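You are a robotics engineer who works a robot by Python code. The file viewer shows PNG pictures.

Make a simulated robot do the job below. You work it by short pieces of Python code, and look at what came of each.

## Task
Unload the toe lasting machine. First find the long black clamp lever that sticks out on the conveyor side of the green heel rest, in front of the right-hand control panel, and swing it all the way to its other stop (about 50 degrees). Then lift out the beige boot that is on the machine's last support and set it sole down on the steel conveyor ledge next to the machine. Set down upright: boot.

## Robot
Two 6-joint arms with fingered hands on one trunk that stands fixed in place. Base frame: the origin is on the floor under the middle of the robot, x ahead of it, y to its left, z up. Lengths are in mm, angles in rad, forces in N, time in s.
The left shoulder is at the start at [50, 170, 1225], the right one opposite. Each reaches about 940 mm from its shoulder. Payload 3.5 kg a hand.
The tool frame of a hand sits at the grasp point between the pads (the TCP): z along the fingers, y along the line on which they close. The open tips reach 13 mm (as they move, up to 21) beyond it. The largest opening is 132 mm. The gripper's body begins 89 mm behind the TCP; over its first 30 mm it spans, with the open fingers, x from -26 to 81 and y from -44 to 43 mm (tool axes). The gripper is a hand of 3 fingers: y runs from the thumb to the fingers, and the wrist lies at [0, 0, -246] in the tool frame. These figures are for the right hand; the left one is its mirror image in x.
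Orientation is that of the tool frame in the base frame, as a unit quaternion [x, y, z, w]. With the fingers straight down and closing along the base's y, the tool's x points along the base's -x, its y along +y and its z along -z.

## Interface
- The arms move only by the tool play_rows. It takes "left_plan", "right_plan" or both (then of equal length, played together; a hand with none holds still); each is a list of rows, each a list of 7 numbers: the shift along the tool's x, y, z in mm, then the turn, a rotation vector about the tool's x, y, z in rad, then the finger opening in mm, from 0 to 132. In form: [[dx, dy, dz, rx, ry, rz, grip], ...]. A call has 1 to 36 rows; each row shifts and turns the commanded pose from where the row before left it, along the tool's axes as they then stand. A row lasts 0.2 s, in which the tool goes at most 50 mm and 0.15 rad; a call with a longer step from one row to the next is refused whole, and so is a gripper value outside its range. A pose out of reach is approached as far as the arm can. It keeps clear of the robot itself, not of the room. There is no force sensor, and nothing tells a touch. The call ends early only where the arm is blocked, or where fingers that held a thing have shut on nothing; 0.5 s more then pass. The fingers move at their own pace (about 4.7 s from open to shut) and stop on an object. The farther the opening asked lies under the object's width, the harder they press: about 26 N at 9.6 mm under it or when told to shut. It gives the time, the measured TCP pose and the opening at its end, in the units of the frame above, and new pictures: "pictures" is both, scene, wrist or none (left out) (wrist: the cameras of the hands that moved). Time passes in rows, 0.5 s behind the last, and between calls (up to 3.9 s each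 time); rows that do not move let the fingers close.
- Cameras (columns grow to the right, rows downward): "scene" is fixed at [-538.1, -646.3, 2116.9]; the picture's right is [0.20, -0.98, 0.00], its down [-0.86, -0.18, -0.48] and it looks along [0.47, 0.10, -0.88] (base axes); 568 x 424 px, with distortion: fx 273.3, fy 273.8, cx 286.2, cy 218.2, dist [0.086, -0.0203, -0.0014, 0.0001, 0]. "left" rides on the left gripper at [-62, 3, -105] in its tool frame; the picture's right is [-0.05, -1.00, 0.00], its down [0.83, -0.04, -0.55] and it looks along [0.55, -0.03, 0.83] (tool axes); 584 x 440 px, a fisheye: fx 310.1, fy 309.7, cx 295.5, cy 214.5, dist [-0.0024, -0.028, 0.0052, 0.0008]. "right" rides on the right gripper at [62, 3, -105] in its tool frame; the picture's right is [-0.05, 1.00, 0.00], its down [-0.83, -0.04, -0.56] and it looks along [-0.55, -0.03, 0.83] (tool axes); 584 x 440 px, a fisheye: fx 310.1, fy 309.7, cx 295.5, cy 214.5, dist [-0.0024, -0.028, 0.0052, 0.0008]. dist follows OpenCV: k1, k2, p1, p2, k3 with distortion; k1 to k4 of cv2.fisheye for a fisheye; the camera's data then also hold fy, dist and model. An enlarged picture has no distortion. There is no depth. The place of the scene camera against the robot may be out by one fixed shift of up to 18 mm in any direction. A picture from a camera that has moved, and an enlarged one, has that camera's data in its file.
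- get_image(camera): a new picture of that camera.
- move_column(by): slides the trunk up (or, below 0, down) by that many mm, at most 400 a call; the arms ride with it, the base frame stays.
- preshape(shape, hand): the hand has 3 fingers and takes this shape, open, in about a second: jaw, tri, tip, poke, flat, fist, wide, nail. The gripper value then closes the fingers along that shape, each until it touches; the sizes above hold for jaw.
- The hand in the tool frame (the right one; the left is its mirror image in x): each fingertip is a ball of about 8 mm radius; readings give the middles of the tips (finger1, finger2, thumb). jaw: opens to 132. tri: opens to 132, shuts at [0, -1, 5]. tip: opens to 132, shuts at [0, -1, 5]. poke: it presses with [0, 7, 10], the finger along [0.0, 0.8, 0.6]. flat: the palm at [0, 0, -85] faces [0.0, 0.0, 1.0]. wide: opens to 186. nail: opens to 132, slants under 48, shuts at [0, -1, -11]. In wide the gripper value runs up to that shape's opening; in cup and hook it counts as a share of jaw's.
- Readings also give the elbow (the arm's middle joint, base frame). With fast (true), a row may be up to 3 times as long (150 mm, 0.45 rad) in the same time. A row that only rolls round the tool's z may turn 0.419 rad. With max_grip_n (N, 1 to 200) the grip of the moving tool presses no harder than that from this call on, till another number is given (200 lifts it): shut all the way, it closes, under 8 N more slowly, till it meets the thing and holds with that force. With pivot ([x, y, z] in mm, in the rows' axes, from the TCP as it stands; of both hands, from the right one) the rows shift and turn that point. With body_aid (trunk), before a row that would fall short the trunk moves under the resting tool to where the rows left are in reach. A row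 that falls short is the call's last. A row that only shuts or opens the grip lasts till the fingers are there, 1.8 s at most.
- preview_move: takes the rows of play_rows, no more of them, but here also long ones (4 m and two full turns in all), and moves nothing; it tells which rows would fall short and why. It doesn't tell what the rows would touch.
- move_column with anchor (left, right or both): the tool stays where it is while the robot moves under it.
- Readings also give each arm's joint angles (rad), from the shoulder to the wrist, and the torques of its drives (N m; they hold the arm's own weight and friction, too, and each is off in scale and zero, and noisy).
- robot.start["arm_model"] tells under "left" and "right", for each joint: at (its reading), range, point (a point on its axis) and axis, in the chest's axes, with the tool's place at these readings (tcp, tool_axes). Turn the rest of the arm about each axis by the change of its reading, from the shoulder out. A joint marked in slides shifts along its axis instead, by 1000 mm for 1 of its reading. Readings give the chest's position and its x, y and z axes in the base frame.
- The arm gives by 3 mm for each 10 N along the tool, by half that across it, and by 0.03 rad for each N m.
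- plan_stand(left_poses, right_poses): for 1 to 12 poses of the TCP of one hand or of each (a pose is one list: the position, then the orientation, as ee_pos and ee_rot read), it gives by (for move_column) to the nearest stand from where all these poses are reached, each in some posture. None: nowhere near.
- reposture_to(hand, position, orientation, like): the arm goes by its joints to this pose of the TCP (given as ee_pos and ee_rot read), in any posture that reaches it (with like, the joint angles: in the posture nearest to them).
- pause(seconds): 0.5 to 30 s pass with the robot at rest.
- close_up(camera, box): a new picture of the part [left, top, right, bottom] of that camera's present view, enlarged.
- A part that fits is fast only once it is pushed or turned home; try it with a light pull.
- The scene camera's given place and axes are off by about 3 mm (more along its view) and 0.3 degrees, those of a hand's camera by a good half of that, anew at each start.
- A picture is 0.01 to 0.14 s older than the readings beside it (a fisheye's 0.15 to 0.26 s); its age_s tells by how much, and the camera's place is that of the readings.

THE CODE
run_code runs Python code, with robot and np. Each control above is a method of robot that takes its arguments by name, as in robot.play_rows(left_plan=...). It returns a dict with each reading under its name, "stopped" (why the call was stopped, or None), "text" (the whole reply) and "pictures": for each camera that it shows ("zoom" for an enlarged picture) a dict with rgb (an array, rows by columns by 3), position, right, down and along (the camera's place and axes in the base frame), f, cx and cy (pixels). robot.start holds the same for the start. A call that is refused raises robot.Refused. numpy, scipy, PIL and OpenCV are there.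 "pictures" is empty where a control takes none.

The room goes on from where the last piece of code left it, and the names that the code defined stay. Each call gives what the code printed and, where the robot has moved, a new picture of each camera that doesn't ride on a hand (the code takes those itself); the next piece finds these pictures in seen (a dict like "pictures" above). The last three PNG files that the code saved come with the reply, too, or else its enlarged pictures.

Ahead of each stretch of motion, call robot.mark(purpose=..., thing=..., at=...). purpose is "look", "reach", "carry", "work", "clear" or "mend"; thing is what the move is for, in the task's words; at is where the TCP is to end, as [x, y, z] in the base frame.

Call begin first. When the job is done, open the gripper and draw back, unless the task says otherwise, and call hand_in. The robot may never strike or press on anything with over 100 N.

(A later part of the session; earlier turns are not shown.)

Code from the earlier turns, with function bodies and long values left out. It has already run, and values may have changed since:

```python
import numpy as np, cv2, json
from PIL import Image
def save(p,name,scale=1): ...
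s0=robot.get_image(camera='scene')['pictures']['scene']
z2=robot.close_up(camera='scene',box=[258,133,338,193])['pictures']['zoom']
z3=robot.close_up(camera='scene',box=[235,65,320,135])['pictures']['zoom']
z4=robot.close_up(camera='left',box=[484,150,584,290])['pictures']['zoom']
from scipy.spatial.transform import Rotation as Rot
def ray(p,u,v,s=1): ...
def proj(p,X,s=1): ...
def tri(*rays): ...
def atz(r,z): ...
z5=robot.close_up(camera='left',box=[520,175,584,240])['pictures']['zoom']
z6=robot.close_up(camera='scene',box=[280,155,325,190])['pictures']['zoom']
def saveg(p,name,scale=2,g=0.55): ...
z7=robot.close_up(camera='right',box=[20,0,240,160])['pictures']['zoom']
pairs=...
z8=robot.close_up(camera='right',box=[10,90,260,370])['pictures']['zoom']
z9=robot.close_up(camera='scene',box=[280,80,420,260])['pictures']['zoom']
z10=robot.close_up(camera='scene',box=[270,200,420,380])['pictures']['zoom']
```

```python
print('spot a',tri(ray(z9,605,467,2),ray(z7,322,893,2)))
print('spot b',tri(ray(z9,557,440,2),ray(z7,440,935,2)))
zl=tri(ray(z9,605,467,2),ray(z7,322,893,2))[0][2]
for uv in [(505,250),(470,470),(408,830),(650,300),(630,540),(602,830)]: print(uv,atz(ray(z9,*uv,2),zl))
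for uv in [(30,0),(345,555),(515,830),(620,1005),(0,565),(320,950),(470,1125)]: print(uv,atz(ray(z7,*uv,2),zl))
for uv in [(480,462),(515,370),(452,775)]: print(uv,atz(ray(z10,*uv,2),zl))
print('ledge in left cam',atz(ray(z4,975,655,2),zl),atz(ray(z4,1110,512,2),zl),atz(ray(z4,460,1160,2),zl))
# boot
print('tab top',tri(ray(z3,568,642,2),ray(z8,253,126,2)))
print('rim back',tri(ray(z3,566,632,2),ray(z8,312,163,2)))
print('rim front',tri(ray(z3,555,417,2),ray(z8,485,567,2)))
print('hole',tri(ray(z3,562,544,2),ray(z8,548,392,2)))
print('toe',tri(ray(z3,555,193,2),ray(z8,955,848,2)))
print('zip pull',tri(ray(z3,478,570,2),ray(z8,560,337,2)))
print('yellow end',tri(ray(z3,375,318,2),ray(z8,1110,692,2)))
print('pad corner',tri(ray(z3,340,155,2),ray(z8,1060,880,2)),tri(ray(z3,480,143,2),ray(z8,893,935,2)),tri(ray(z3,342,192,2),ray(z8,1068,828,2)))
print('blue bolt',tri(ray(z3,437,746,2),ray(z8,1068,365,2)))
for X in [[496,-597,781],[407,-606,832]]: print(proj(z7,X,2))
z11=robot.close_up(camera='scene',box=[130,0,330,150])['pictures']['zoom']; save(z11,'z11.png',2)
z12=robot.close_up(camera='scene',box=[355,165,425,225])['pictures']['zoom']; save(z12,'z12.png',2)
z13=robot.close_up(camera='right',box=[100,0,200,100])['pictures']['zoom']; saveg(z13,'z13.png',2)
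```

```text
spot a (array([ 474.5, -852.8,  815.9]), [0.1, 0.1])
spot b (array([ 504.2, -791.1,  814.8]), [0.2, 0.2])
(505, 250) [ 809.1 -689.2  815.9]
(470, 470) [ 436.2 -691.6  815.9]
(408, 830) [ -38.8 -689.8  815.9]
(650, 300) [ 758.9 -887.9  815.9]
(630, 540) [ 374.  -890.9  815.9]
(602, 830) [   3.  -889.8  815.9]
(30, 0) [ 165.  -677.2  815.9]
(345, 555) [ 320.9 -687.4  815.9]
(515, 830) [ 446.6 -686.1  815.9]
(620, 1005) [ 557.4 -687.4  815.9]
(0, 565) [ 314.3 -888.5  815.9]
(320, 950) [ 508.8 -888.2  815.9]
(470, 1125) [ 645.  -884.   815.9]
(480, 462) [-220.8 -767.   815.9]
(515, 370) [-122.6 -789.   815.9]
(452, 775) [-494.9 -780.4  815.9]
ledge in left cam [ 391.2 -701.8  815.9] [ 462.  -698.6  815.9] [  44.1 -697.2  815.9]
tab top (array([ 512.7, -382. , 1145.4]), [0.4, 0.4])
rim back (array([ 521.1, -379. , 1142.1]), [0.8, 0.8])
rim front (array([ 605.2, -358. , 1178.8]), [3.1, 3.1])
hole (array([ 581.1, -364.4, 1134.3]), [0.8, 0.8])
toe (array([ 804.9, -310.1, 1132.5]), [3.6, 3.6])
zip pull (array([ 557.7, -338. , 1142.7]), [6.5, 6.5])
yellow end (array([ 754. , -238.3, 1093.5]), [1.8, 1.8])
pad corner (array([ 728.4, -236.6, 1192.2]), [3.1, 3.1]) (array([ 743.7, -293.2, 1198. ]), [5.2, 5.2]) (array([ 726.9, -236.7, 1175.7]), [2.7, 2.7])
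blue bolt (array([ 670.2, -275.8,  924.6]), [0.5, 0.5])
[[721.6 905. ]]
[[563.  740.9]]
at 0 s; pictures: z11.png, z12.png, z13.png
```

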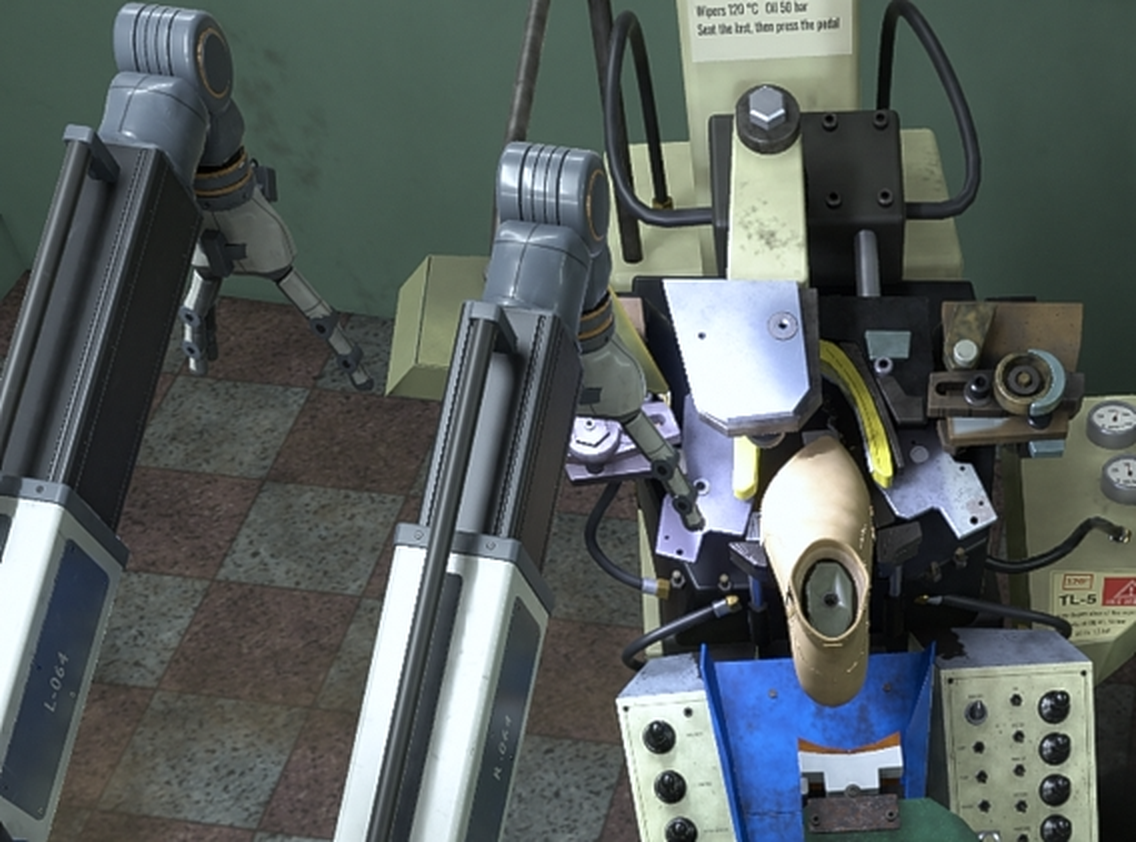

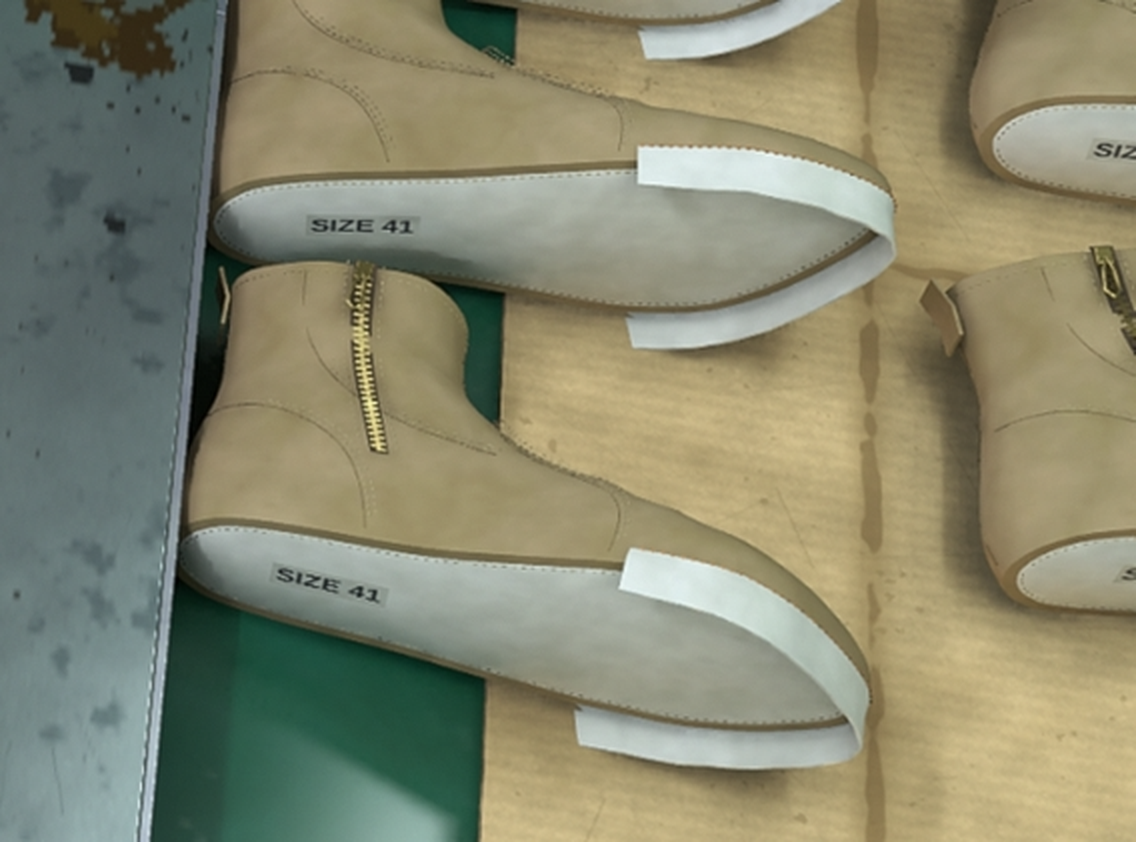

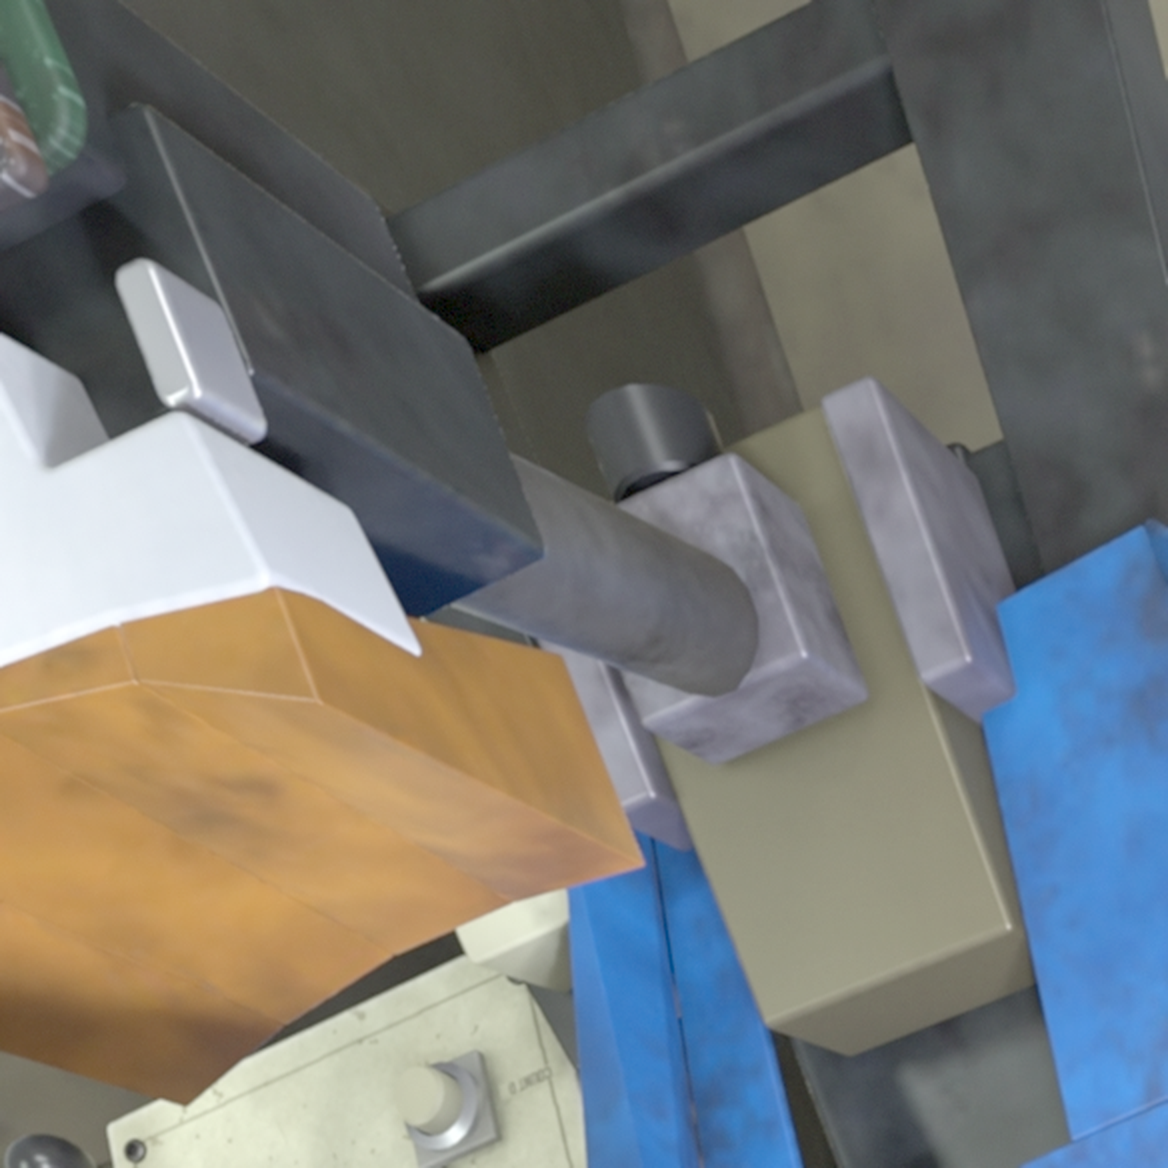

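```python
from scipy.interpolate import PchipInterpolator, CubicSpline
from scipy.spatial.transform import Slerp
def ori(pitch=0,yaw=0,roll=0):
    # fingers down, tilted forward by pitch (deg), rolled about the forward axis, yawed about z
    R0=Rot.from_quat([0,1,0,0])
    return Rot.from_euler('z',yaw,degrees=True)*Rot.from_euler('x',roll,degrees=True)*Rot.from_euler('y',-pitch,degrees=True)*R0
cur={'p':np.array(robot.start['right_ee_pos'],float),'R':Rot.from_quat(robot.start['right_ee_rot']),'g':132.}
last=robot.start
def rows_from(poses,start=None):
    s=start or cur
    p,R=s['p'],s['R']; rows=[]
    for q,Q,g in poses:
        rows.append([*map(float,R.inv().apply(np.array(q)-p)),*map(float,(R.inv()*Q).as_rotvec()),float(g)])
        p,R=np.array(q,float),Q
    return rows
def path(wps,step=35,astep=0.1,n=None,ease=True,start=None):
    s=start or cur
    P=np.array([s['p']]+[w[0] for w in wps],float); Rs=Rot.concatenate([s['R']]+[w[1] for w in wps]); G=[s['g']]+[w[2] for w in wps]
    d=[max(np.linalg.norm(P[i+1]-P[i])/step,(Rs[i].inv()*Rs[i+1]).magnitude()/astep,1e-3) for i in range(len(P)-1)]
    t=np.r_[0,np.cumsum(d)]
    n=n or int(np.ceil(t[-1]*(1.25 if ease else 1)))
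    u=np.arange(1,n+1)/n
    if ease: u=0.5*u+0.5*(3*u**2-2*u**3)
    tt=np.clip(u*t[-1],0,t[-1])
    f=PchipInterpolator(t,P); sl=Slerp(t,Rs)
    return [(f(x),sl(x),float(np.interp(x,t,G))) for x in tt]
def check(poses,every=1):
    sh=np.array([49,-170,last['chest position'][2]])
    for q,Q,g in poses[::every]:
        z=Q.apply([0,0,1]); w=q-246*z; d=w-sh; r=np.linalg.norm(d)
        print(np.array(q),'wrist',w,'r %.0f pitch %.0f yaw %.0f wp %.2f g %.0f'%(r,np.degrees(np.arcsin(d[2]/r)),np.degrees(np.arctan2(d[1],d[0])),np.arccos(d@z/r),g))
def go(poses,**kw):
    global last
    kw.setdefault('pictures','wrist')
    last=robot.play_rows(right_plan=rows_from(poses),**kw)
    cur.update(p=np.array(poses[-1][0],float),R=poses[-1][1],g=poses[-1][2])
    m=np.array(last['right_ee_pos']); e=(Rot.from_quat(last['right_ee_rot'])*cur['R'].inv()).as_rotvec()
    print('stopped',last['stopped'],'t',last['time'],'pos',m,'err',m-cur['p'],'rot err mrad',e*1000,'open',last['right_opening'])
    print('tips',last['right_fingertips'],'\nq',last['right_joint angles'],'tau',last['right_joint torques'],'chest',last['chest position'])
    return last
P1=path([([455,-335,1218],ori(11,2),105),([375,-520,1140],ori(21,3),75),([320,-600,985],ori(30,3),55)],step=38)
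check(P1)
print(robot.preview_move(right_plan=rows_from(P1))['text'])
```

```text
[ 551.9 -184.7 1218.7] wrist [ 547.8 -184.8 1464.7] r 554 pitch 26 yaw -2 wp 2.00 g 130
[ 539.  -202.2 1218.7] wrist [ 529.9 -202.4 1464.5] r 538 pitch 26 yaw -4 wp 2.00 g 127
[ 524.4 -222.7 1218.6] wrist [ 509.3 -223.  1464.2] r 522 pitch 27 yaw -7 wp 1.99 g 123
[ 508.5 -245.9 1218.5] wrist [ 486.7 -246.4 1463.6] r 505 pitch 28 yaw -10 wp 1.98 g 120
[ 491.9 -271.4 1218.4] wrist [ 462.9 -272.2 1462.7] r 488 pitch 29 yaw -14 wp 1.97 g 115
[ 475.1 -298.8 1218.3] wrist [ 438.3 -300.  1461.5] r 474 pitch 30 yaw -18 wp 1.95 g 111
[ 458.8 -327.9 1218.1] wrist [ 413.8 -329.4 1459.9] r 462 pitch 31 yaw -24 wp 1.94 g 106
[ 443.2 -359.1 1216. ] wrist [ 391.  -361.1 1456.3] r 455 pitch 31 yaw -29 wp 1.92 g 101
[ 428.4 -393.3 1208.1] wrist [ 369.1 -395.8 1446.8] r 450 pitch 30 yaw -35 wp 1.89 g 96
[ 414.4 -428.5 1195.4] wrist [ 348.  -431.5 1432.2] r 448 pitch 28 yaw -41 wp 1.85 g 91
[ 401.2 -462.3 1179.2] wrist [ 327.7 -465.8 1413.9] r 448 pitch 25 yaw -47 wp 1.80 g 86
[ 388.7 -492.4 1161.1] wrist [ 308.3 -496.4 1393.6] r 450 pitch 22 yaw -52 wp 1.75 g 81
[ 376.7 -516.9 1142.7] wrist [ 289.7 -521.5 1372.7] r 451 pitch 19 yaw -56 wp 1.70 g 76
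[ 365.5 -536.4 1123. ] wrist [ 271.7 -541.3 1350.4] r 451 pitch 16 yaw -59 wp 1.66 g 72
[ 355.1 -553.4 1099.7] wrist [ 255.  -558.7 1324.3] r 451 pitch 13 yaw -62 wp 1.61 g 68
[ 345.8 -567.9 1074.5] wrist [ 239.9 -573.5 1296.4] r 452 pitch 9 yaw -65 wp 1.55 g 65
[ 337.6 -579.7 1049. ] wrist [ 226.4 -585.5 1268.3] r 454 pitch 6 yaw -67 wp 1.50 g 62
[ 330.5 -588.8 1024.7] wrist [ 214.7 -594.8 1241.7] r 456 pitch 2 yaw -69 wp 1.46 g 59
[ 324.6 -595.4 1003.1] wrist [ 204.9 -601.7 1217.9] r 459 pitch -1 yaw -70 wp 1.42 g 57
[ 320. -600.  985.] wrist [ 197.2 -606.4 1198. ] r 462 pitch -3 yaw -71 wp 1.38 g 55
every row is in reach
right fingertips at the last pose, as now bent (base frame): [[308.0, -526.0, 975.0], [329.0, -525.0, 987.0], [326.0, -674.0, 982.0]]
at 0 s; pictures: scene
```

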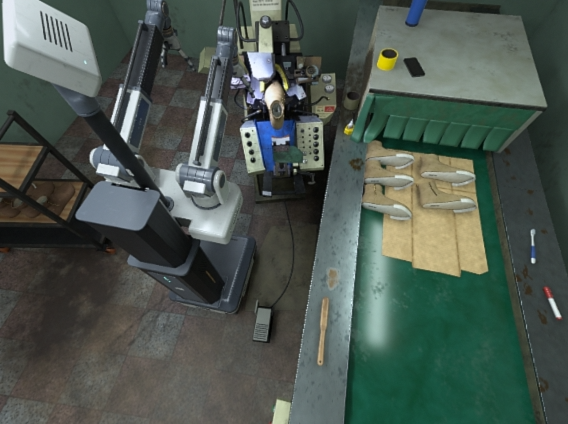

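```python
robot.mark(purpose='reach',thing='clamp lever',at=[320,-600,985])
o=go(P1)
w1=robot.get_image(camera='right')['pictures']['right']; saveg(w1,'w1.png',2,0.8)
print(proj(w1,[[496,-597,781],[407,-606,832],[492,-450,805]]))
w1z=robot.close_up(camera='right',box=[250,40,490,220])['pictures']['zoom']; saveg(w1z,'w1z.png',2,0.6)
```

```text
stopped None t 5.1 pos [ 321.6 -598.8  984.3] err [ 1.6  1.2 -0.7] rot err mrad [-4.4  1.5  2.4] open 55.2
tips [[12.0, 35.8, 5.3], [-11.6, 36.2, 4.8], [-0.7, -36.0, 3.9]] 
q [1.243, 1.515, 0.0, 0.04, 0.51, -1.386, -2.936] tau [-2.04, 8.06, 0.33, -0.92, 0.23, 0.03, -0.28] chest [0.6, -0.5, 1224.1]
[[290.8 123.1]
 [281.7  97.5]
 [409.8 138.2]]
at 5 s; pictures: scene, w1.png, w1z.png
```

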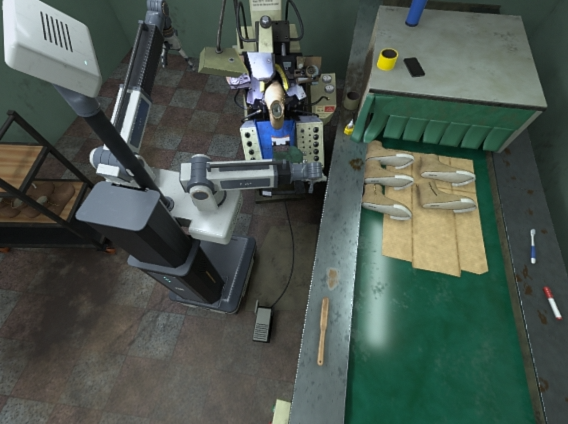

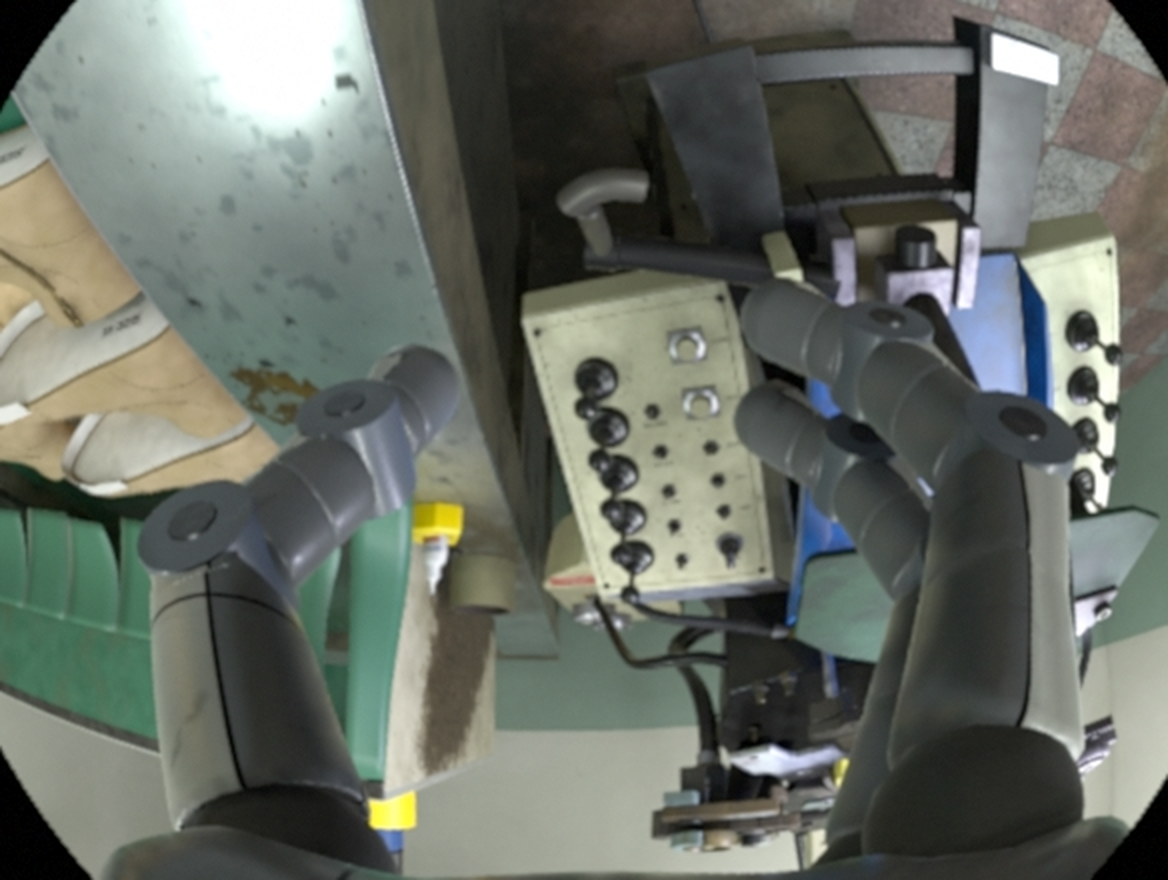

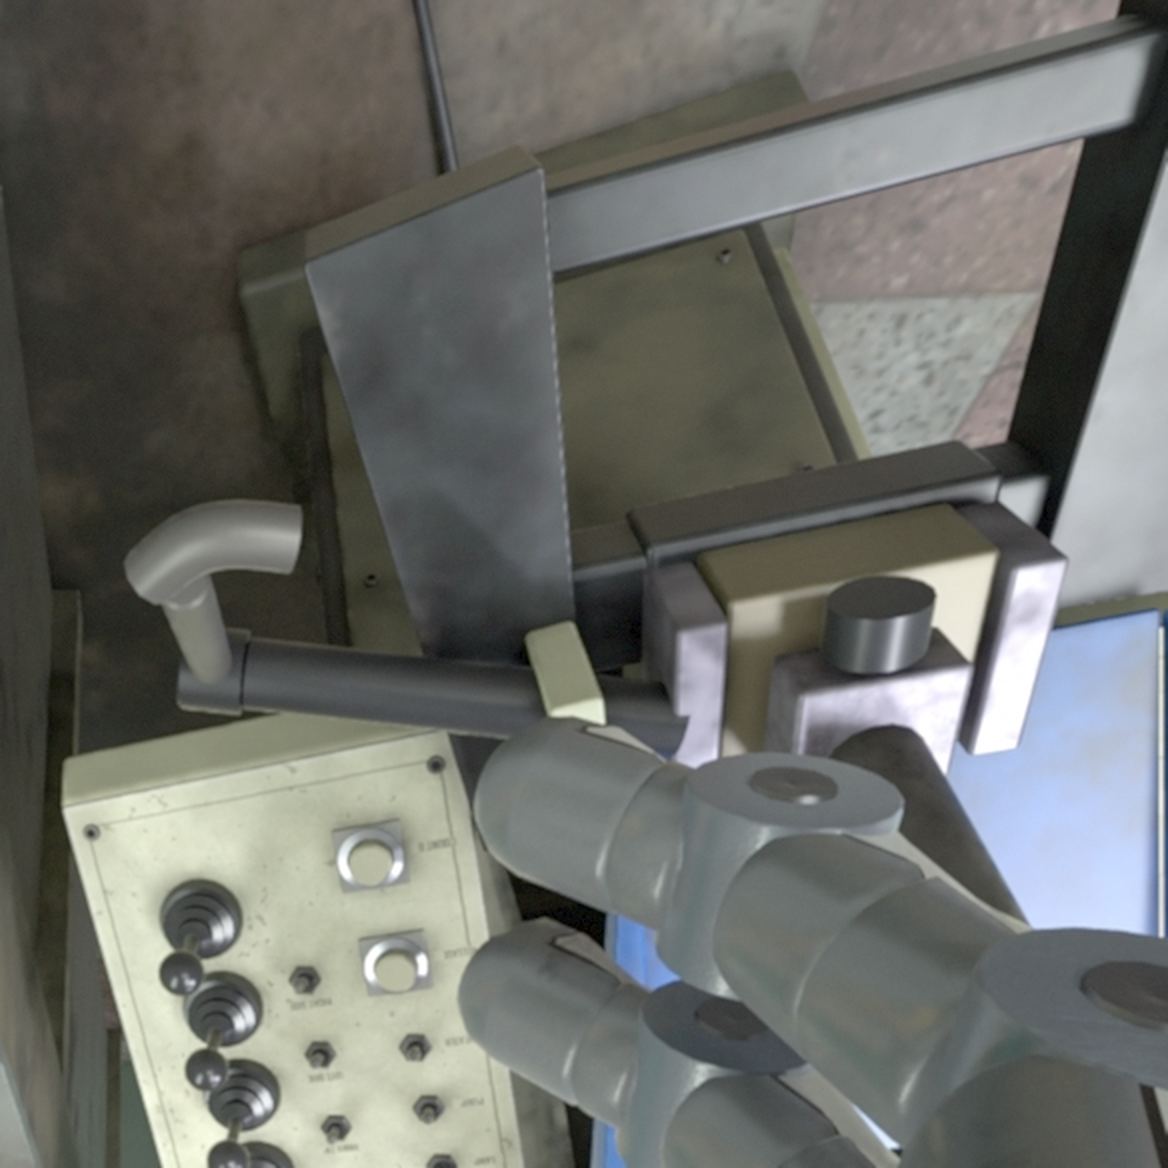

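```python
w1a=robot.close_up(camera='right',box=[260,70,350,160])['pictures']['zoom']; saveg(w1a,'w1a.png',2,0.55)
w1b=robot.close_up(camera='right',box=[360,85,450,175])['pictures']['zoom']; saveg(w1b,'w1b.png',2,0.55)
l1=robot.get_image(camera='left')['pictures']['left']
l1a=robot.close_up(camera='left',box=[500,90,584,200])['pictures']['zoom']; saveg(l1a,'l1a.png',2,0.6)
```

```text
at 5 s; pictures: w1a.png, w1b.png, l1a.png
```

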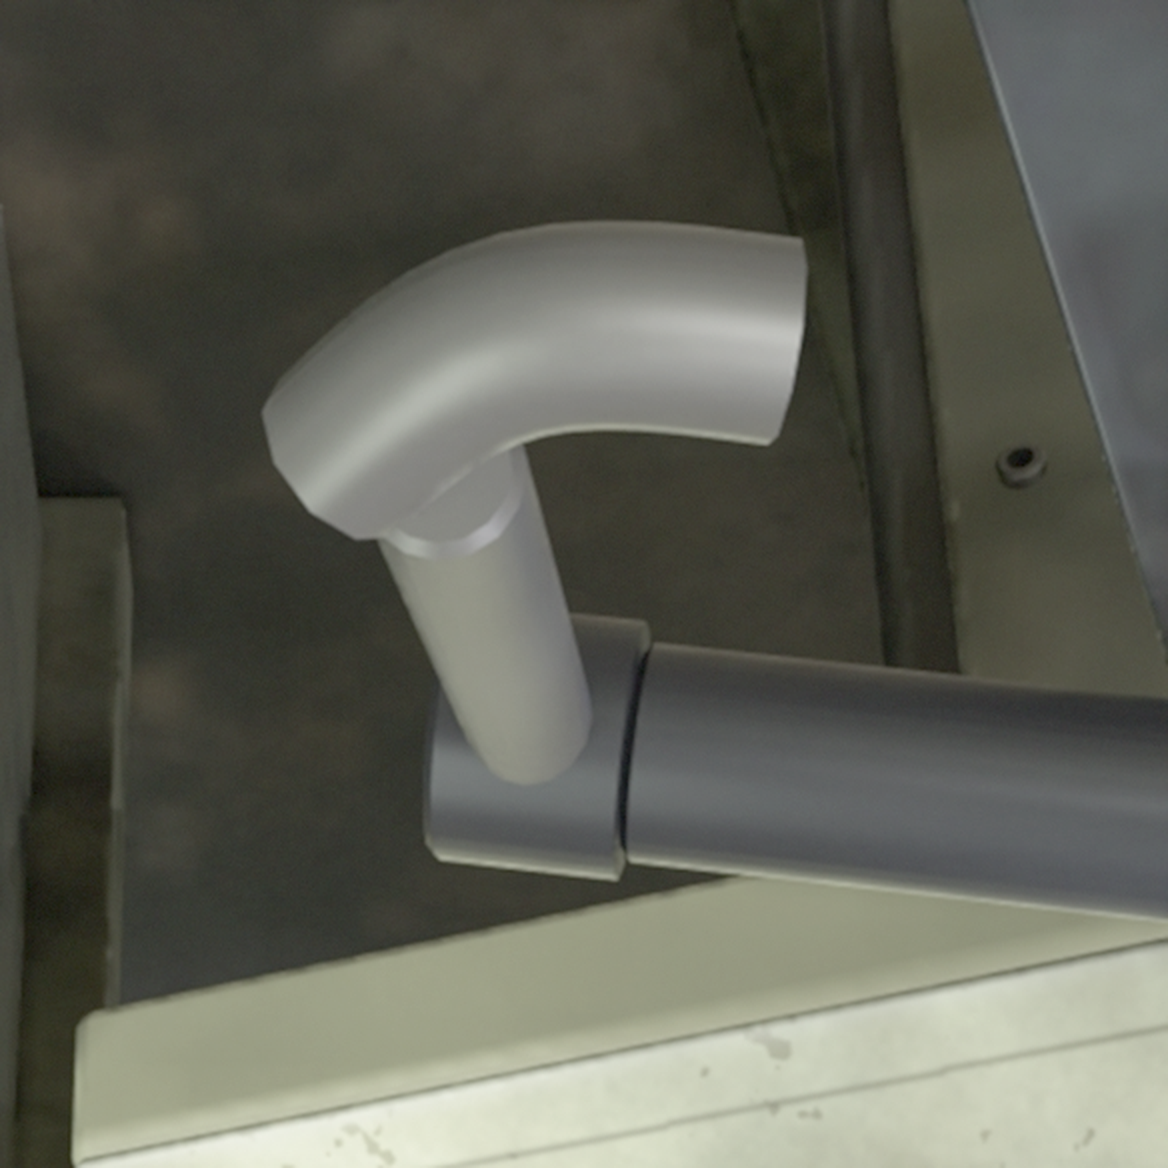

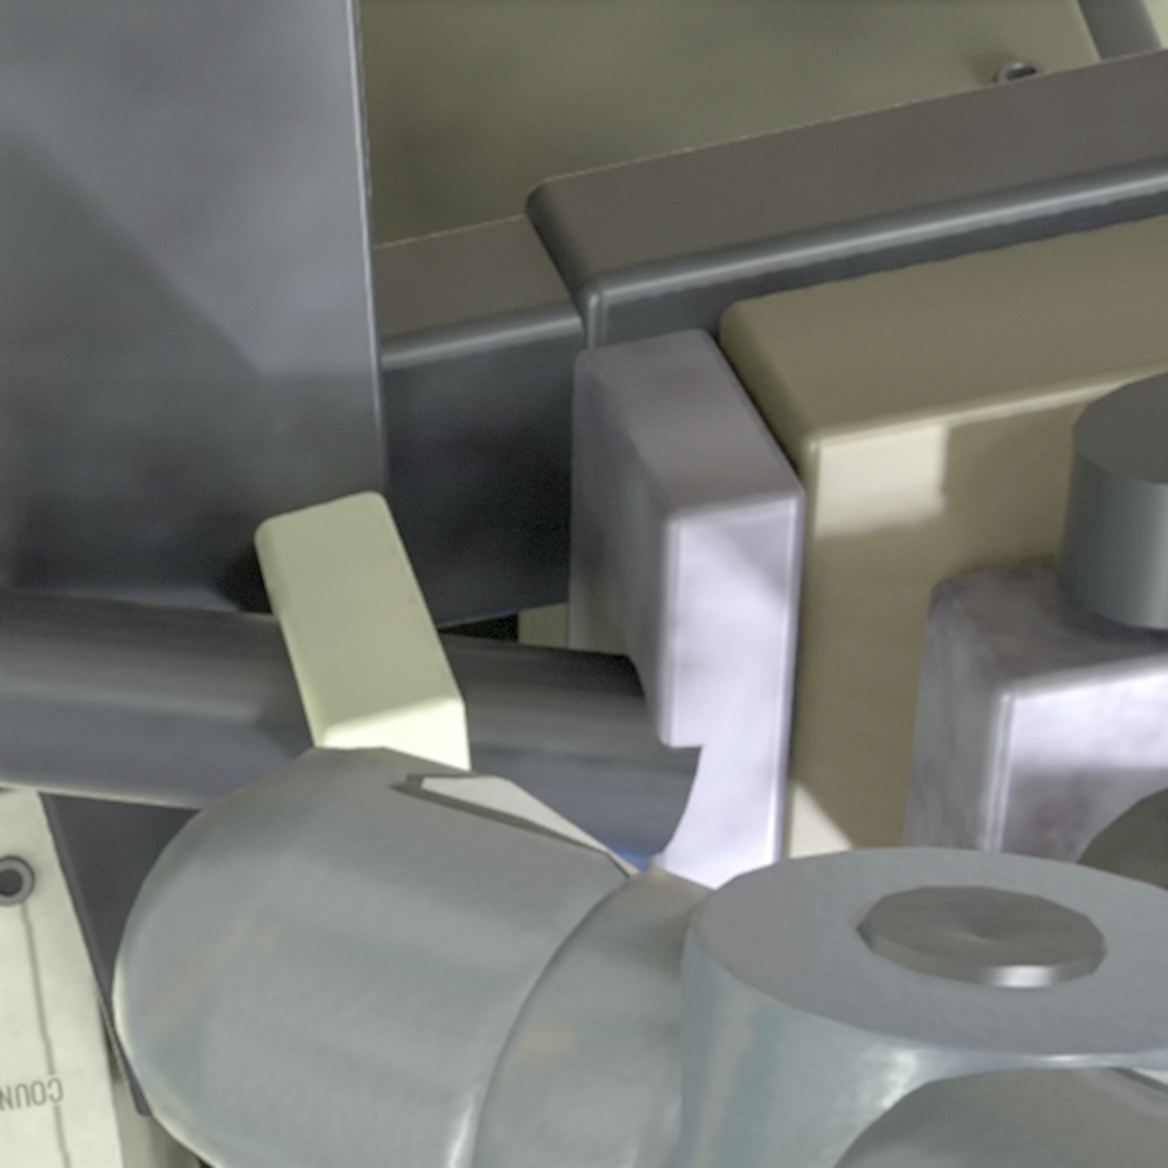

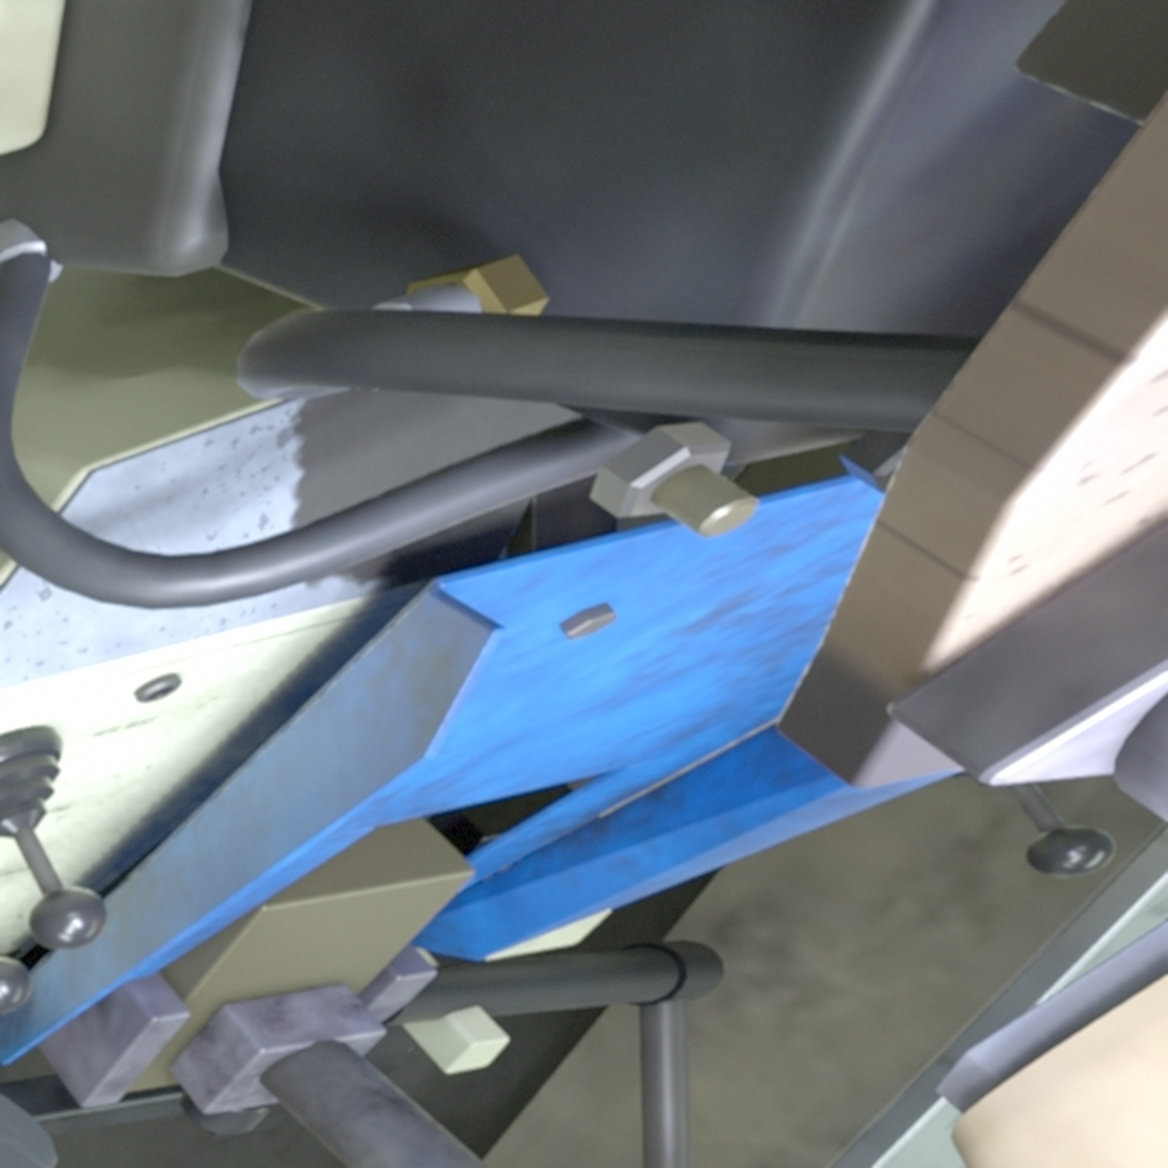

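```python
from scipy.optimize import least_squares
# observations: name -> list of (camera kind, picture, u, v) at 2x
OBS={
'screwL':[('s',z2,237,232),('r',z7,650,631),('l',z4,822,1003)],
'screwR':[('s',z2,421,220),('r',z7,507,718),('l',z4,1106,971)],
'screwM':[('s',z2,327,160),('r',z7,617,763)],
'greenFR':[('s',z2,637,413),('r',z7,287,598)],
'spota':[('s',z9,605,467),('r',z7,322,893),('r',w1,194,301)],
'spotb':[('s',z9,557,440),('r',z7,440,935),('r',w1,300,314)],
'bluebolt':[('s',z3,437,746),('r',z8,1068,365),('l',l1a,589,622)],
'panelscrewL':[('s',z6,525,282),('r',w1z,436,764),('r',z13,135,1150)],
'panelscrewR':[('s',z6,1044,244),('r',w1z,92,832)],
'button':[('s',z6,634,153),('r',w1z,371,863),('r',z13,425,1097)],
'brkL_back_out':[('s',z2,219,454),('r',w1z,1017,748),('r',z13,968,658),('l',z4,291,427)],
'brkL_front_out':[('s',z2,222,589),('r',w1z,1066,558),('r',z13,869,380),('l',z4,217,519)],
'brkR_back_in':[('s',z6,202,238),('l',z5,355,436),('r',z13,657,795)],
'brkR_front_in':[('s',z6,214,467),('r',w1b,797,495)],
'post_front_in':[('s',z6,364,408),('r',w1b,461,697),('l',z5,430,582)],
'post_front_out':[('s',z6,423,404),('r',w1b,322,730),('l',z5,488,573)],
'hooktip':[('s',z6,712,666),('r',w1a,786,342),('l',z5,648,841)],
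'armend':[('s',z6,823,640),('r',w1a,450,492),('l',z5,767,806)],
'hubin':[('s',z6,775,478),('r',w1a,633,750),('l',z5,738,432)],
'hubout':[('s',z6,851,496),('r',w1a,444,732),('l',z5,795,427)],
'armbase':[('s',z6,815,498),('r',w1a,528,722)],
'hole':[('s',z3,562,544),('r',z8,548,392)],
'tab':[('s',z3,568,642),('r',z8,253,126)],
}
CAL={k:np.zeros(6) for k in 'srl'}
def fix(p,k,c=None):
    c=CAL[k] if c is None else c
    A=np.stack([p['right'],p['down'],p['along']],1); B=A@Rot.from_rotvec(c[3:]/1000).as_matrix()
    q=dict(p); q.update(position=np.array(p['position'])+A@c[:3],right=B[:,0],down=B[:,1],along=B[:,2]); return q
def bundle(verbose=True):
    names=list(OBS); X0=np.array([tri(*[ray(p,u,v,2) for k,p,u,v in OBS[n]])[0] for n in names])
    pre=[[(k,np.array(p['position']),np.stack([p['right'],p['down'],p['along']],1),ray(p,u,v,2)[1]) for k,p,u,v in OBS[n]] for n in names]
    def res(x):
        C={k:x[6*i:6*i+6] for i,k in enumerate('srl')}; X=x[18:].reshape(-1,3); out=[]
        RM={k:Rot.from_rotvec(C[k][3:]/1000).as_matrix() for k in C}
        for Xi,ob in zip(X,pre):
            for k,o,A,d in ob:
                o2=o+A@C[k][:3]; d2=A@RM[k]@A.T@d; v=Xi-o2; L=np.linalg.norm(v)
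                out+=list(np.cross(v,d2)/np.hypot(0.7,L*(0.0005 if k=='s' else 0.0015)))
        out+=list(C['s']/[9,9,9,5,5,5])+list(C['r']/[2,2,2,3.5,3.5,3.5])+list(C['l']/[2,2,2,4,4,4])
        return np.array(out)
    s=least_squares(res,np.r_[np.zeros(18),X0.ravel()],loss='soft_l1',f_scale=2)
    for i,k in enumerate('srl'): CAL[k]=s.x[6*i:6*i+6]; print(k,CAL[k])
    PT=dict(zip(names,s.x[18:].reshape(-1,3)))
    if verbose:
        for n in names: print(n,PT[n],[round(float(np.linalg.norm(np.cross(PT[n]-o,d))),1) for o,d in [ray(fix(p,k),u,v,2) for k,p,u,v in OBS[n]]])
    return PT
PT=bundle()
def plane(p,k,a,b):
    o,d1=ray(fix(p,k),*a,2); _,d2=ray(fix(p,k),*b,2); n=np.cross(d1,d2); return n/np.linalg.norm(n)
N=np.array([plane(z6,'s',(430,388),(770,475)),plane(z5,'l',(520,452),(700,438)),plane(w1z,'r',(250,675),(520,702))])
sax=np.linalg.svd(N)[2][-1]; sax*=-np.sign(sax[1]); print('shaft dir',sax*100,N@sax*100)
hub=(PT['hubin']+PT['hubout'])/2; arm=PT['armend']-hub; print(hub,arm,np.linalg.norm(arm),arm@sax)
```

```text
s [-9.4  0.2 11.   6.4 -0.4  2.6]
r [-0.5  0.5  1.3  2.9  1.8  1.1]
l [-0.   0.6  0.5 -0.7 -4.2  0.3]
screwL [ 421.2 -374.5 1034.7] [0.5, 0.3, 0.1]
screwR [ 439.7 -439.1 1035.5] [0.5, 0.4, 0.5]
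screwM [ 454.8 -401.2 1042.8] [0.1, 0.1]
greenFR [ 396.3 -528.7 1000.1] [0.5, 0.4]
spota [ 474.3 -839.8  823.5] [1.1, 0.7, 1.1]
spotb [ 505.  -777.1  819.4] [2.6, 3.3, 2.8]
bluebolt [ 664.  -270.3  938.5] [1.3, 0.9, 1.0]
panelscrewL [ 560.2 -499.   771.1] [4.2, 2.3, 105.5]
panelscrewR [ 583.1 -628.1  783.7] [0.1, 0.0]
button [ 572.8 -522.6  806. ] [0.4, 0.5, 0.6]
brkL_back_out [ 485.8 -343.   826.3] [1.0, 0.6, 0.1, 0.5]
brkL_front_out [ 433.2 -357.   805.4] [0.6, 0.2, 0.8, 0.6]
brkR_back_in [ 508.2 -424.8  825.1] [0.3, 0.7, 0.5]
brkR_front_in [ 456.2 -439.   804.2] [0.4, 0.3]
post_front_in [ 466.5 -474.4  822.7] [0.6, 0.4, 0.5]
post_front_out [ 470.3 -488.   823.2] [0.3, 0.4, 0.4]
hooktip [ 397.2 -570.1  837.4] [0.3, 0.4, 0.6]
armend [ 410.4 -594.4  837.6] [0.7, 0.8, 1.1]
hubin [ 495.1 -573.5  785.4] [0.4, 0.1, 1.2]
hubout [ 495.9 -592.9  782. ] [0.5, 0.3, 0.8]
armbase [ 490.6 -584.3  785.4] [0.4, 0.3]
hole [ 578.8 -356.3 1141.4] [0.1, 0.1]
tab [ 512.8 -373.5 1151.1] [0.4, 0.2]
shaft dir [  2.8 -98.5 -17.1] [-0.3  0.1 -0.3]
[ 495.5 -583.2  783.7] [-85.1 -11.2  53.9] 101.3250453163552 -0.5598523685199388
at 5 s; pictures: none, as the robot has not moved
```

```python
del OBS['panelscrewL'][2]
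PT=bundle(False)
hub=(PT['hubin']+PT['hubout'])/2; arm=PT['armend']-hub; print(hub,arm)
Rm=Rot.from_quat(last['right_ee_rot']); pm=np.array(last['right_ee_pos'])
def tool_at_x(p,u,v,x,s=2):
    o,d=ray(fix(p,'r'),u,v,s); o=Rm.inv().apply(o-pm); d=Rm.inv().apply(d); return o+d*(x-o[0])/d[0]
print('f1 tip',tool_at_x(w1,782,322,12),'dip',tool_at_x(w1,886,319,22),'pip',tool_at_x(w1,1022,425,23))
print('th tip',tool_at_x(w1,422,382,0),'dip',tool_at_x(w1,345,405,11),'pip',tool_at_x(w1,194,520,12))
print('tips proj',proj(fix(w1,'r'),pm+Rm.apply(last['right_fingertips']),2))
def wid(p,a,b,X): 
    o,d1=ray(fix(p,'r'),*a,2);_,d2=ray(fix(p,'r'),*b,2); return np.arccos(d1@d2)*np.linalg.norm(X-o)
print('rod',wid(w1a,(380,542),(533,480),PT['armend']),'hook',wid(w1a,(804,240),(771,444),PT['hooktip']))
for k,(a,b) in {'green FR':((638,412),(287,598)),'green R2':((638,275),(357,752)),'green BR':((512,179),(508,826)),'green FL':((283,412),(556,447)),'green FL2':((215,380),(628,457))}.items():
    print(k,*tri(ray(fix(z2,'s'),*a,2),ray(fix(z7,'r'),*b,2)))
print('joystick',tri(ray(fix(z6,'s'),935,67,2),ray(fix(w1z,'r'),181,973,2)))
print(PT['spota'],PT['spotb'])
for uv in [(505,250),(470,470),(408,830),(650,300),(630,540),(602,830)]: print(uv,atz(ray(fix(z9,'s'),*uv,2),821))
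for uv in [(358,0),(400,180),(445,330),(20,100),(180,340)]: print(uv,atz(ray(fix(w1,'r'),*uv,2),821))
```

```text
s [-8.6 -3.2  9.9  3.9 -0.6  2.3]
r [-0.6  0.1  0.9  2.2  1.8 -0.4]
l [-0.1  0.6  0.4 -1.3 -4.3  0.3]
[ 495.1 -583.5  783.5] [-85.  -11.2  53.9]
f1 tip [12.  38.8  3.5] dip [ 22.   50.6 -17.6] pip [ 23.   56.  -51.8]
th tip [  0.  -35.8   7.1] dip [ 11.  -41.4 -19.8] pip [ 12.  -55.5 -51.1]
tips proj [[765.6 318.5]
 [758.2 419.1]
 [418.2 392.4]]
rod 12.484959230432562 hook 13.874981177504152
green FR [ 396.4 -529.3 1000.5] [0.6, 0.6]
green R2 [ 443.1 -519.9 1020.1] [0.8, 0.8]
green BR [ 469.3 -467.5 1031.3] [0.7, 0.7]
green FL [ 368.5 -402.7 1002.7] [0.5, 0.5]
green FL2 [ 373.9 -376.3 1008. ] [0.4, 0.4]
joystick (array([ 575.4, -594.9,  850.7]), [0.0, 0.0])
[ 474.5 -840.4  823.4] [ 505.4 -777.7  819.1]
(505, 250) [ 811.1 -678.2  821. ]
(470, 470) [ 439.4 -679.9  821. ]
(408, 830) [ -32.9 -677.2  821. ]
(650, 300) [ 760.2 -875.5  821. ]
(630, 540) [ 376.9 -877.6  821. ]
(602, 830) [   8.1 -875.6  821. ]
(358, 0) [ 304.5 -681.9  821. ]
(400, 180) [ 401.3 -683.2  821. ]
(445, 330) [ 524.6 -682.7  821. ]
(20, 100) [ 295.  -875.6  821. ]
(180, 340) [ 516.4 -880.5  821. ]
at 5 s; pictures: none, as the robot has not moved
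```

```python
a0=arm-(arm@sax)*sax; a0/=np.linalg.norm(a0)
t0=np.cross(sax,a0)  # tangent for the downward swing
print(a0*100,t0*100)
ang=np.radians(63)
zt=-a0*np.cos(ang)+t0*np.sin(ang); yt=-sax; xt=np.cross(yt,zt)
Rg=Rot.from_matrix(np.stack([xt,yt,zt],1)); pg=hub+68*a0-1*zt
print(pg,zt*100)
def swing(deg,g=0):
    Q=Rot.from_rotvec(sax*np.radians(deg)); return (hub+Q.apply(pg-hub),Q*Rg,g)
mid=Slerp([0,1],Rot.concatenate([cur['R'],Rg]))(0.6)
P2=path([([390,-618,915],mid,44),(pg-42*zt,Rg,42)],step=25,astep=0.08)
check(P2)
def handpts(q,Q,g):
    h=g/2+8; pts=[]
    for x,sg in [(12,1),(-12,1),(0,-1)]:
        for y,z,r in [(h,5,8),(h+13,-17,11),(0.7*h+31,-51,13),(0.35*h+32,-75,13),(33,-100,14)]: pts.append([x,sg*y,z,r])
    pts+=[[0,0,-120,45],[0,0,-160,42],[0,0,-200,42],[0,0,-246,48],[62,3,-108,24]]
    pts=np.array(pts,float); W=np.c_[q+Q.apply(pts[:,:3]),pts[:,3]]
    sh=np.array([49,-170,last['chest position'][2]]); w=q+Q.apply([0,0,-246])
    return np.r_[W,[[*(w+(sh-w)*t),58] for t in np.arange(0.1,0.7,0.05)]]
G=np.array([[368,-403,1003],[396,-529,1000],[443,-520,1020],[469,-467,1031],[507,-435,1050],[490,-340,1040],[374,-376,1008],[368,-403,1003]],float)
OB=np.concatenate([np.linspace(G[i],G[i+1],12) for i in range(len(G)-1)]+[[[440,-439,1036],[421,-374,1035]]])
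LE=np.linspace([0,-680,821],[700,-680,821],100)
def clear(poses,ob): return [int((np.linalg.norm(handpts(*p)[:,None,:3]-ob[None],axis=2)-handpts(*p)[:,3:]).min()) for p in poses]
SW=[swing(d,12) for d in range(0,58,5)]
print(clear(P2+SW,OB)); print(clear(P2+SW,LE)); check(SW,3)
print('rail',tri(ray(fix(z2,'s'),676,835,2),ray(fix(w1z,'r'),307,265,2)),tri(ray(fix(z6,'s'),412,464,2),ray(fix(w1b,'r'),262,523,2)))
print(robot.preview_move(right_plan=rows_from(P2+SW))['text'])
```

```text
[-83.9 -11.6  53.1] [-54.3  12.9 -83. ]
[ 438.1 -591.5  820.6] [-10.3  16.8 -98. ]
[ 326.2 -604.1  978.8] wrist [ 211.1 -612.4 1196.1] r 472 pitch -3 yaw -70 wp 1.39 g 54
[ 334.8 -608.6  970.3] wrist [ 230.4 -619.6 1192.7] r 486 pitch -4 yaw -68 wp 1.39 g 53
[ 345.4 -612.6  959.7] wrist [ 254.2 -626.9 1187.7] r 502 pitch -4 yaw -66 wp 1.40 g 51
[ 357.6 -615.5  947.6] wrist [ 281.5 -633.5 1180.8] r 520 pitch -5 yaw -63 wp 1.42 g 49
[ 370.8 -617.3  934.3] wrist [ 311.2 -639.2 1171.9] r 540 pitch -6 yaw -61 wp 1.44 g 47
[ 384.7 -618.   920.4] wrist [ 342.1 -643.9 1161.3] r 561 pitch -6 yaw -58 wp 1.46 g 45
[ 398.5 -617.3  906.4] wrist [ 372.9 -647.1 1149.3] r 582 pitch -7 yaw -56 wp 1.49 g 44
[ 411.9 -613.7  892.8] wrist [ 402.4 -647.1 1136.3] r 600 pitch -8 yaw -53 wp 1.51 g 43
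[ 424.2 -608.4  880.3] wrist [ 429.  -645.1 1123.5] r 617 pitch -9 yaw -51 wp 1.54 g 43
[ 434.6 -603.   869.7] wrist [ 451.2 -642.3 1112. ] r 630 pitch -10 yaw -50 wp 1.56 g 42
[ 442.4 -598.6  861.8] wrist [ 467.7 -639.8 1103. ] r 641 pitch -11 yaw -48 wp 1.58 g 42
[63, 57, 53, 45, 36, 35, 43, 47, 51, 56, 60, 29, 32, 33, 34, 38, 46, 56, 68, 81, 95, 109, 124]
[150, 140, 129, 116, 102, 89, 76, 65, 58, 54, 51, 45, 42, 39, 36, 34, 32, 32, 33, 35, 36, 37, 39]
[ 438.1 -591.5  820.6] wrist [ 463.4 -632.8 1061.8] r 642 pitch -15 yaw -48 wp 1.51 g 12
[ 430.2 -589.   804.8] wrist [ 391.4 -631.7 1043.9] r 602 pitch -17 yaw -53 wp 1.32 g 12
[ 426.8 -586.1  787.5] wrist [ 326.4 -627.3 1008.3] r 577 pitch -22 yaw -59 wp 1.16 g 12
[ 428. -583.  770.] wrist [ 272.9 -619.9  957.3] r 569 pitch -28 yaw -64 wp 1.06 g 12
rail (array([ 402.7, -559.5,  725.5]), [0.1, 0.1]) (array([ 485.1, -483.7,  778.9]), [0.1, 0.1])
right hand would fall short: row 22, 23 (row 22: joint 6 at its end (1 is at the shoulder); short by 6.0 mm and 0.087 rad; the last pose is in reach with the trunk moved by -50.0 mm; with body_aid the robot looks for a place from which the rows are in reach)
right fingertips at the last pose, as now bent (base frame): [[427.0, -543.0, 754.0], [443.0, -545.0, 772.0], [436.0, -615.0, 751.0]]
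at 5 s; pictures: scene
```

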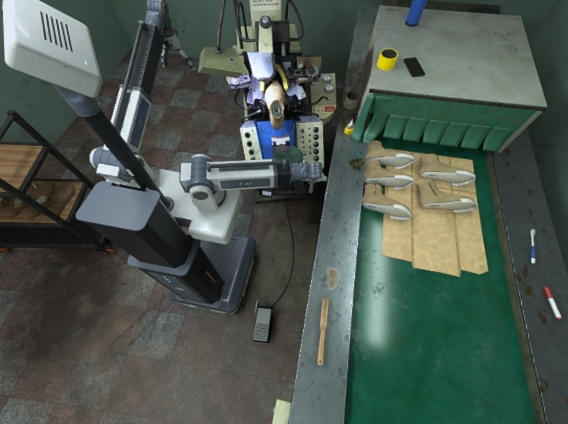

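```python
robot.mark(purpose='reach',thing='clamp lever',at=[float(v) for v in pg])
o=go(P2)
w2=robot.get_image(camera='right')['pictures']['right']
def overlay(p,k,pts,name,scale=2,g=0.7):
    a=(255*(np.asarray(p['rgb'])/255.)**g).astype(np.uint8); a=cv2.resize(a,None,fx=scale,fy=scale,interpolation=cv2.INTER_LANCZOS4)
    if len(pts):
        for u,v in proj(fix(p,k),np.array(pts,float),scale):
            if abs(u)<5000 and abs(v)<5000: cv2.circle(a,(int(round(u)),int(round(v))),3,(255,0,0),-1)
    Image.fromarray(a).save(name)
overlay(w2,'r',[PT['hubin'],PT['hubout'],PT['armend'],PT['hooktip'],pg],'w2.png')
sz=robot.close_up(camera='scene',box=[240,110,360,200])['pictures']['zoom']; saveg(sz,'sz.png',2,0.7)
lz=robot.close_up(camera='left',box=[520,175,584,240])['pictures']['zoom']; saveg(lz,'lz.png',1.5,0.6)
```

```text
stopped None t 8.5 pos [ 444.7 -597.7  863. ] err [2.3 0.9 1.2] rot err mrad [-0.3  3.6  1.8] open 41.4
tips [[11.0, 29.2, 5.0], [-11.6, 28.7, 5.3], [-0.2, -30.4, 4.4]] 
q [0.843, 1.384, 0.0, 0.22, 0.035, -1.58, -2.456] tau [-0.97, 10.81, 0.32, -4.37, -0.19, -0.18, -0.35] chest [1.0, -0.5, 1224.1]
at 9 s; pictures: scene, w2.png, sz.png, lz.png
```

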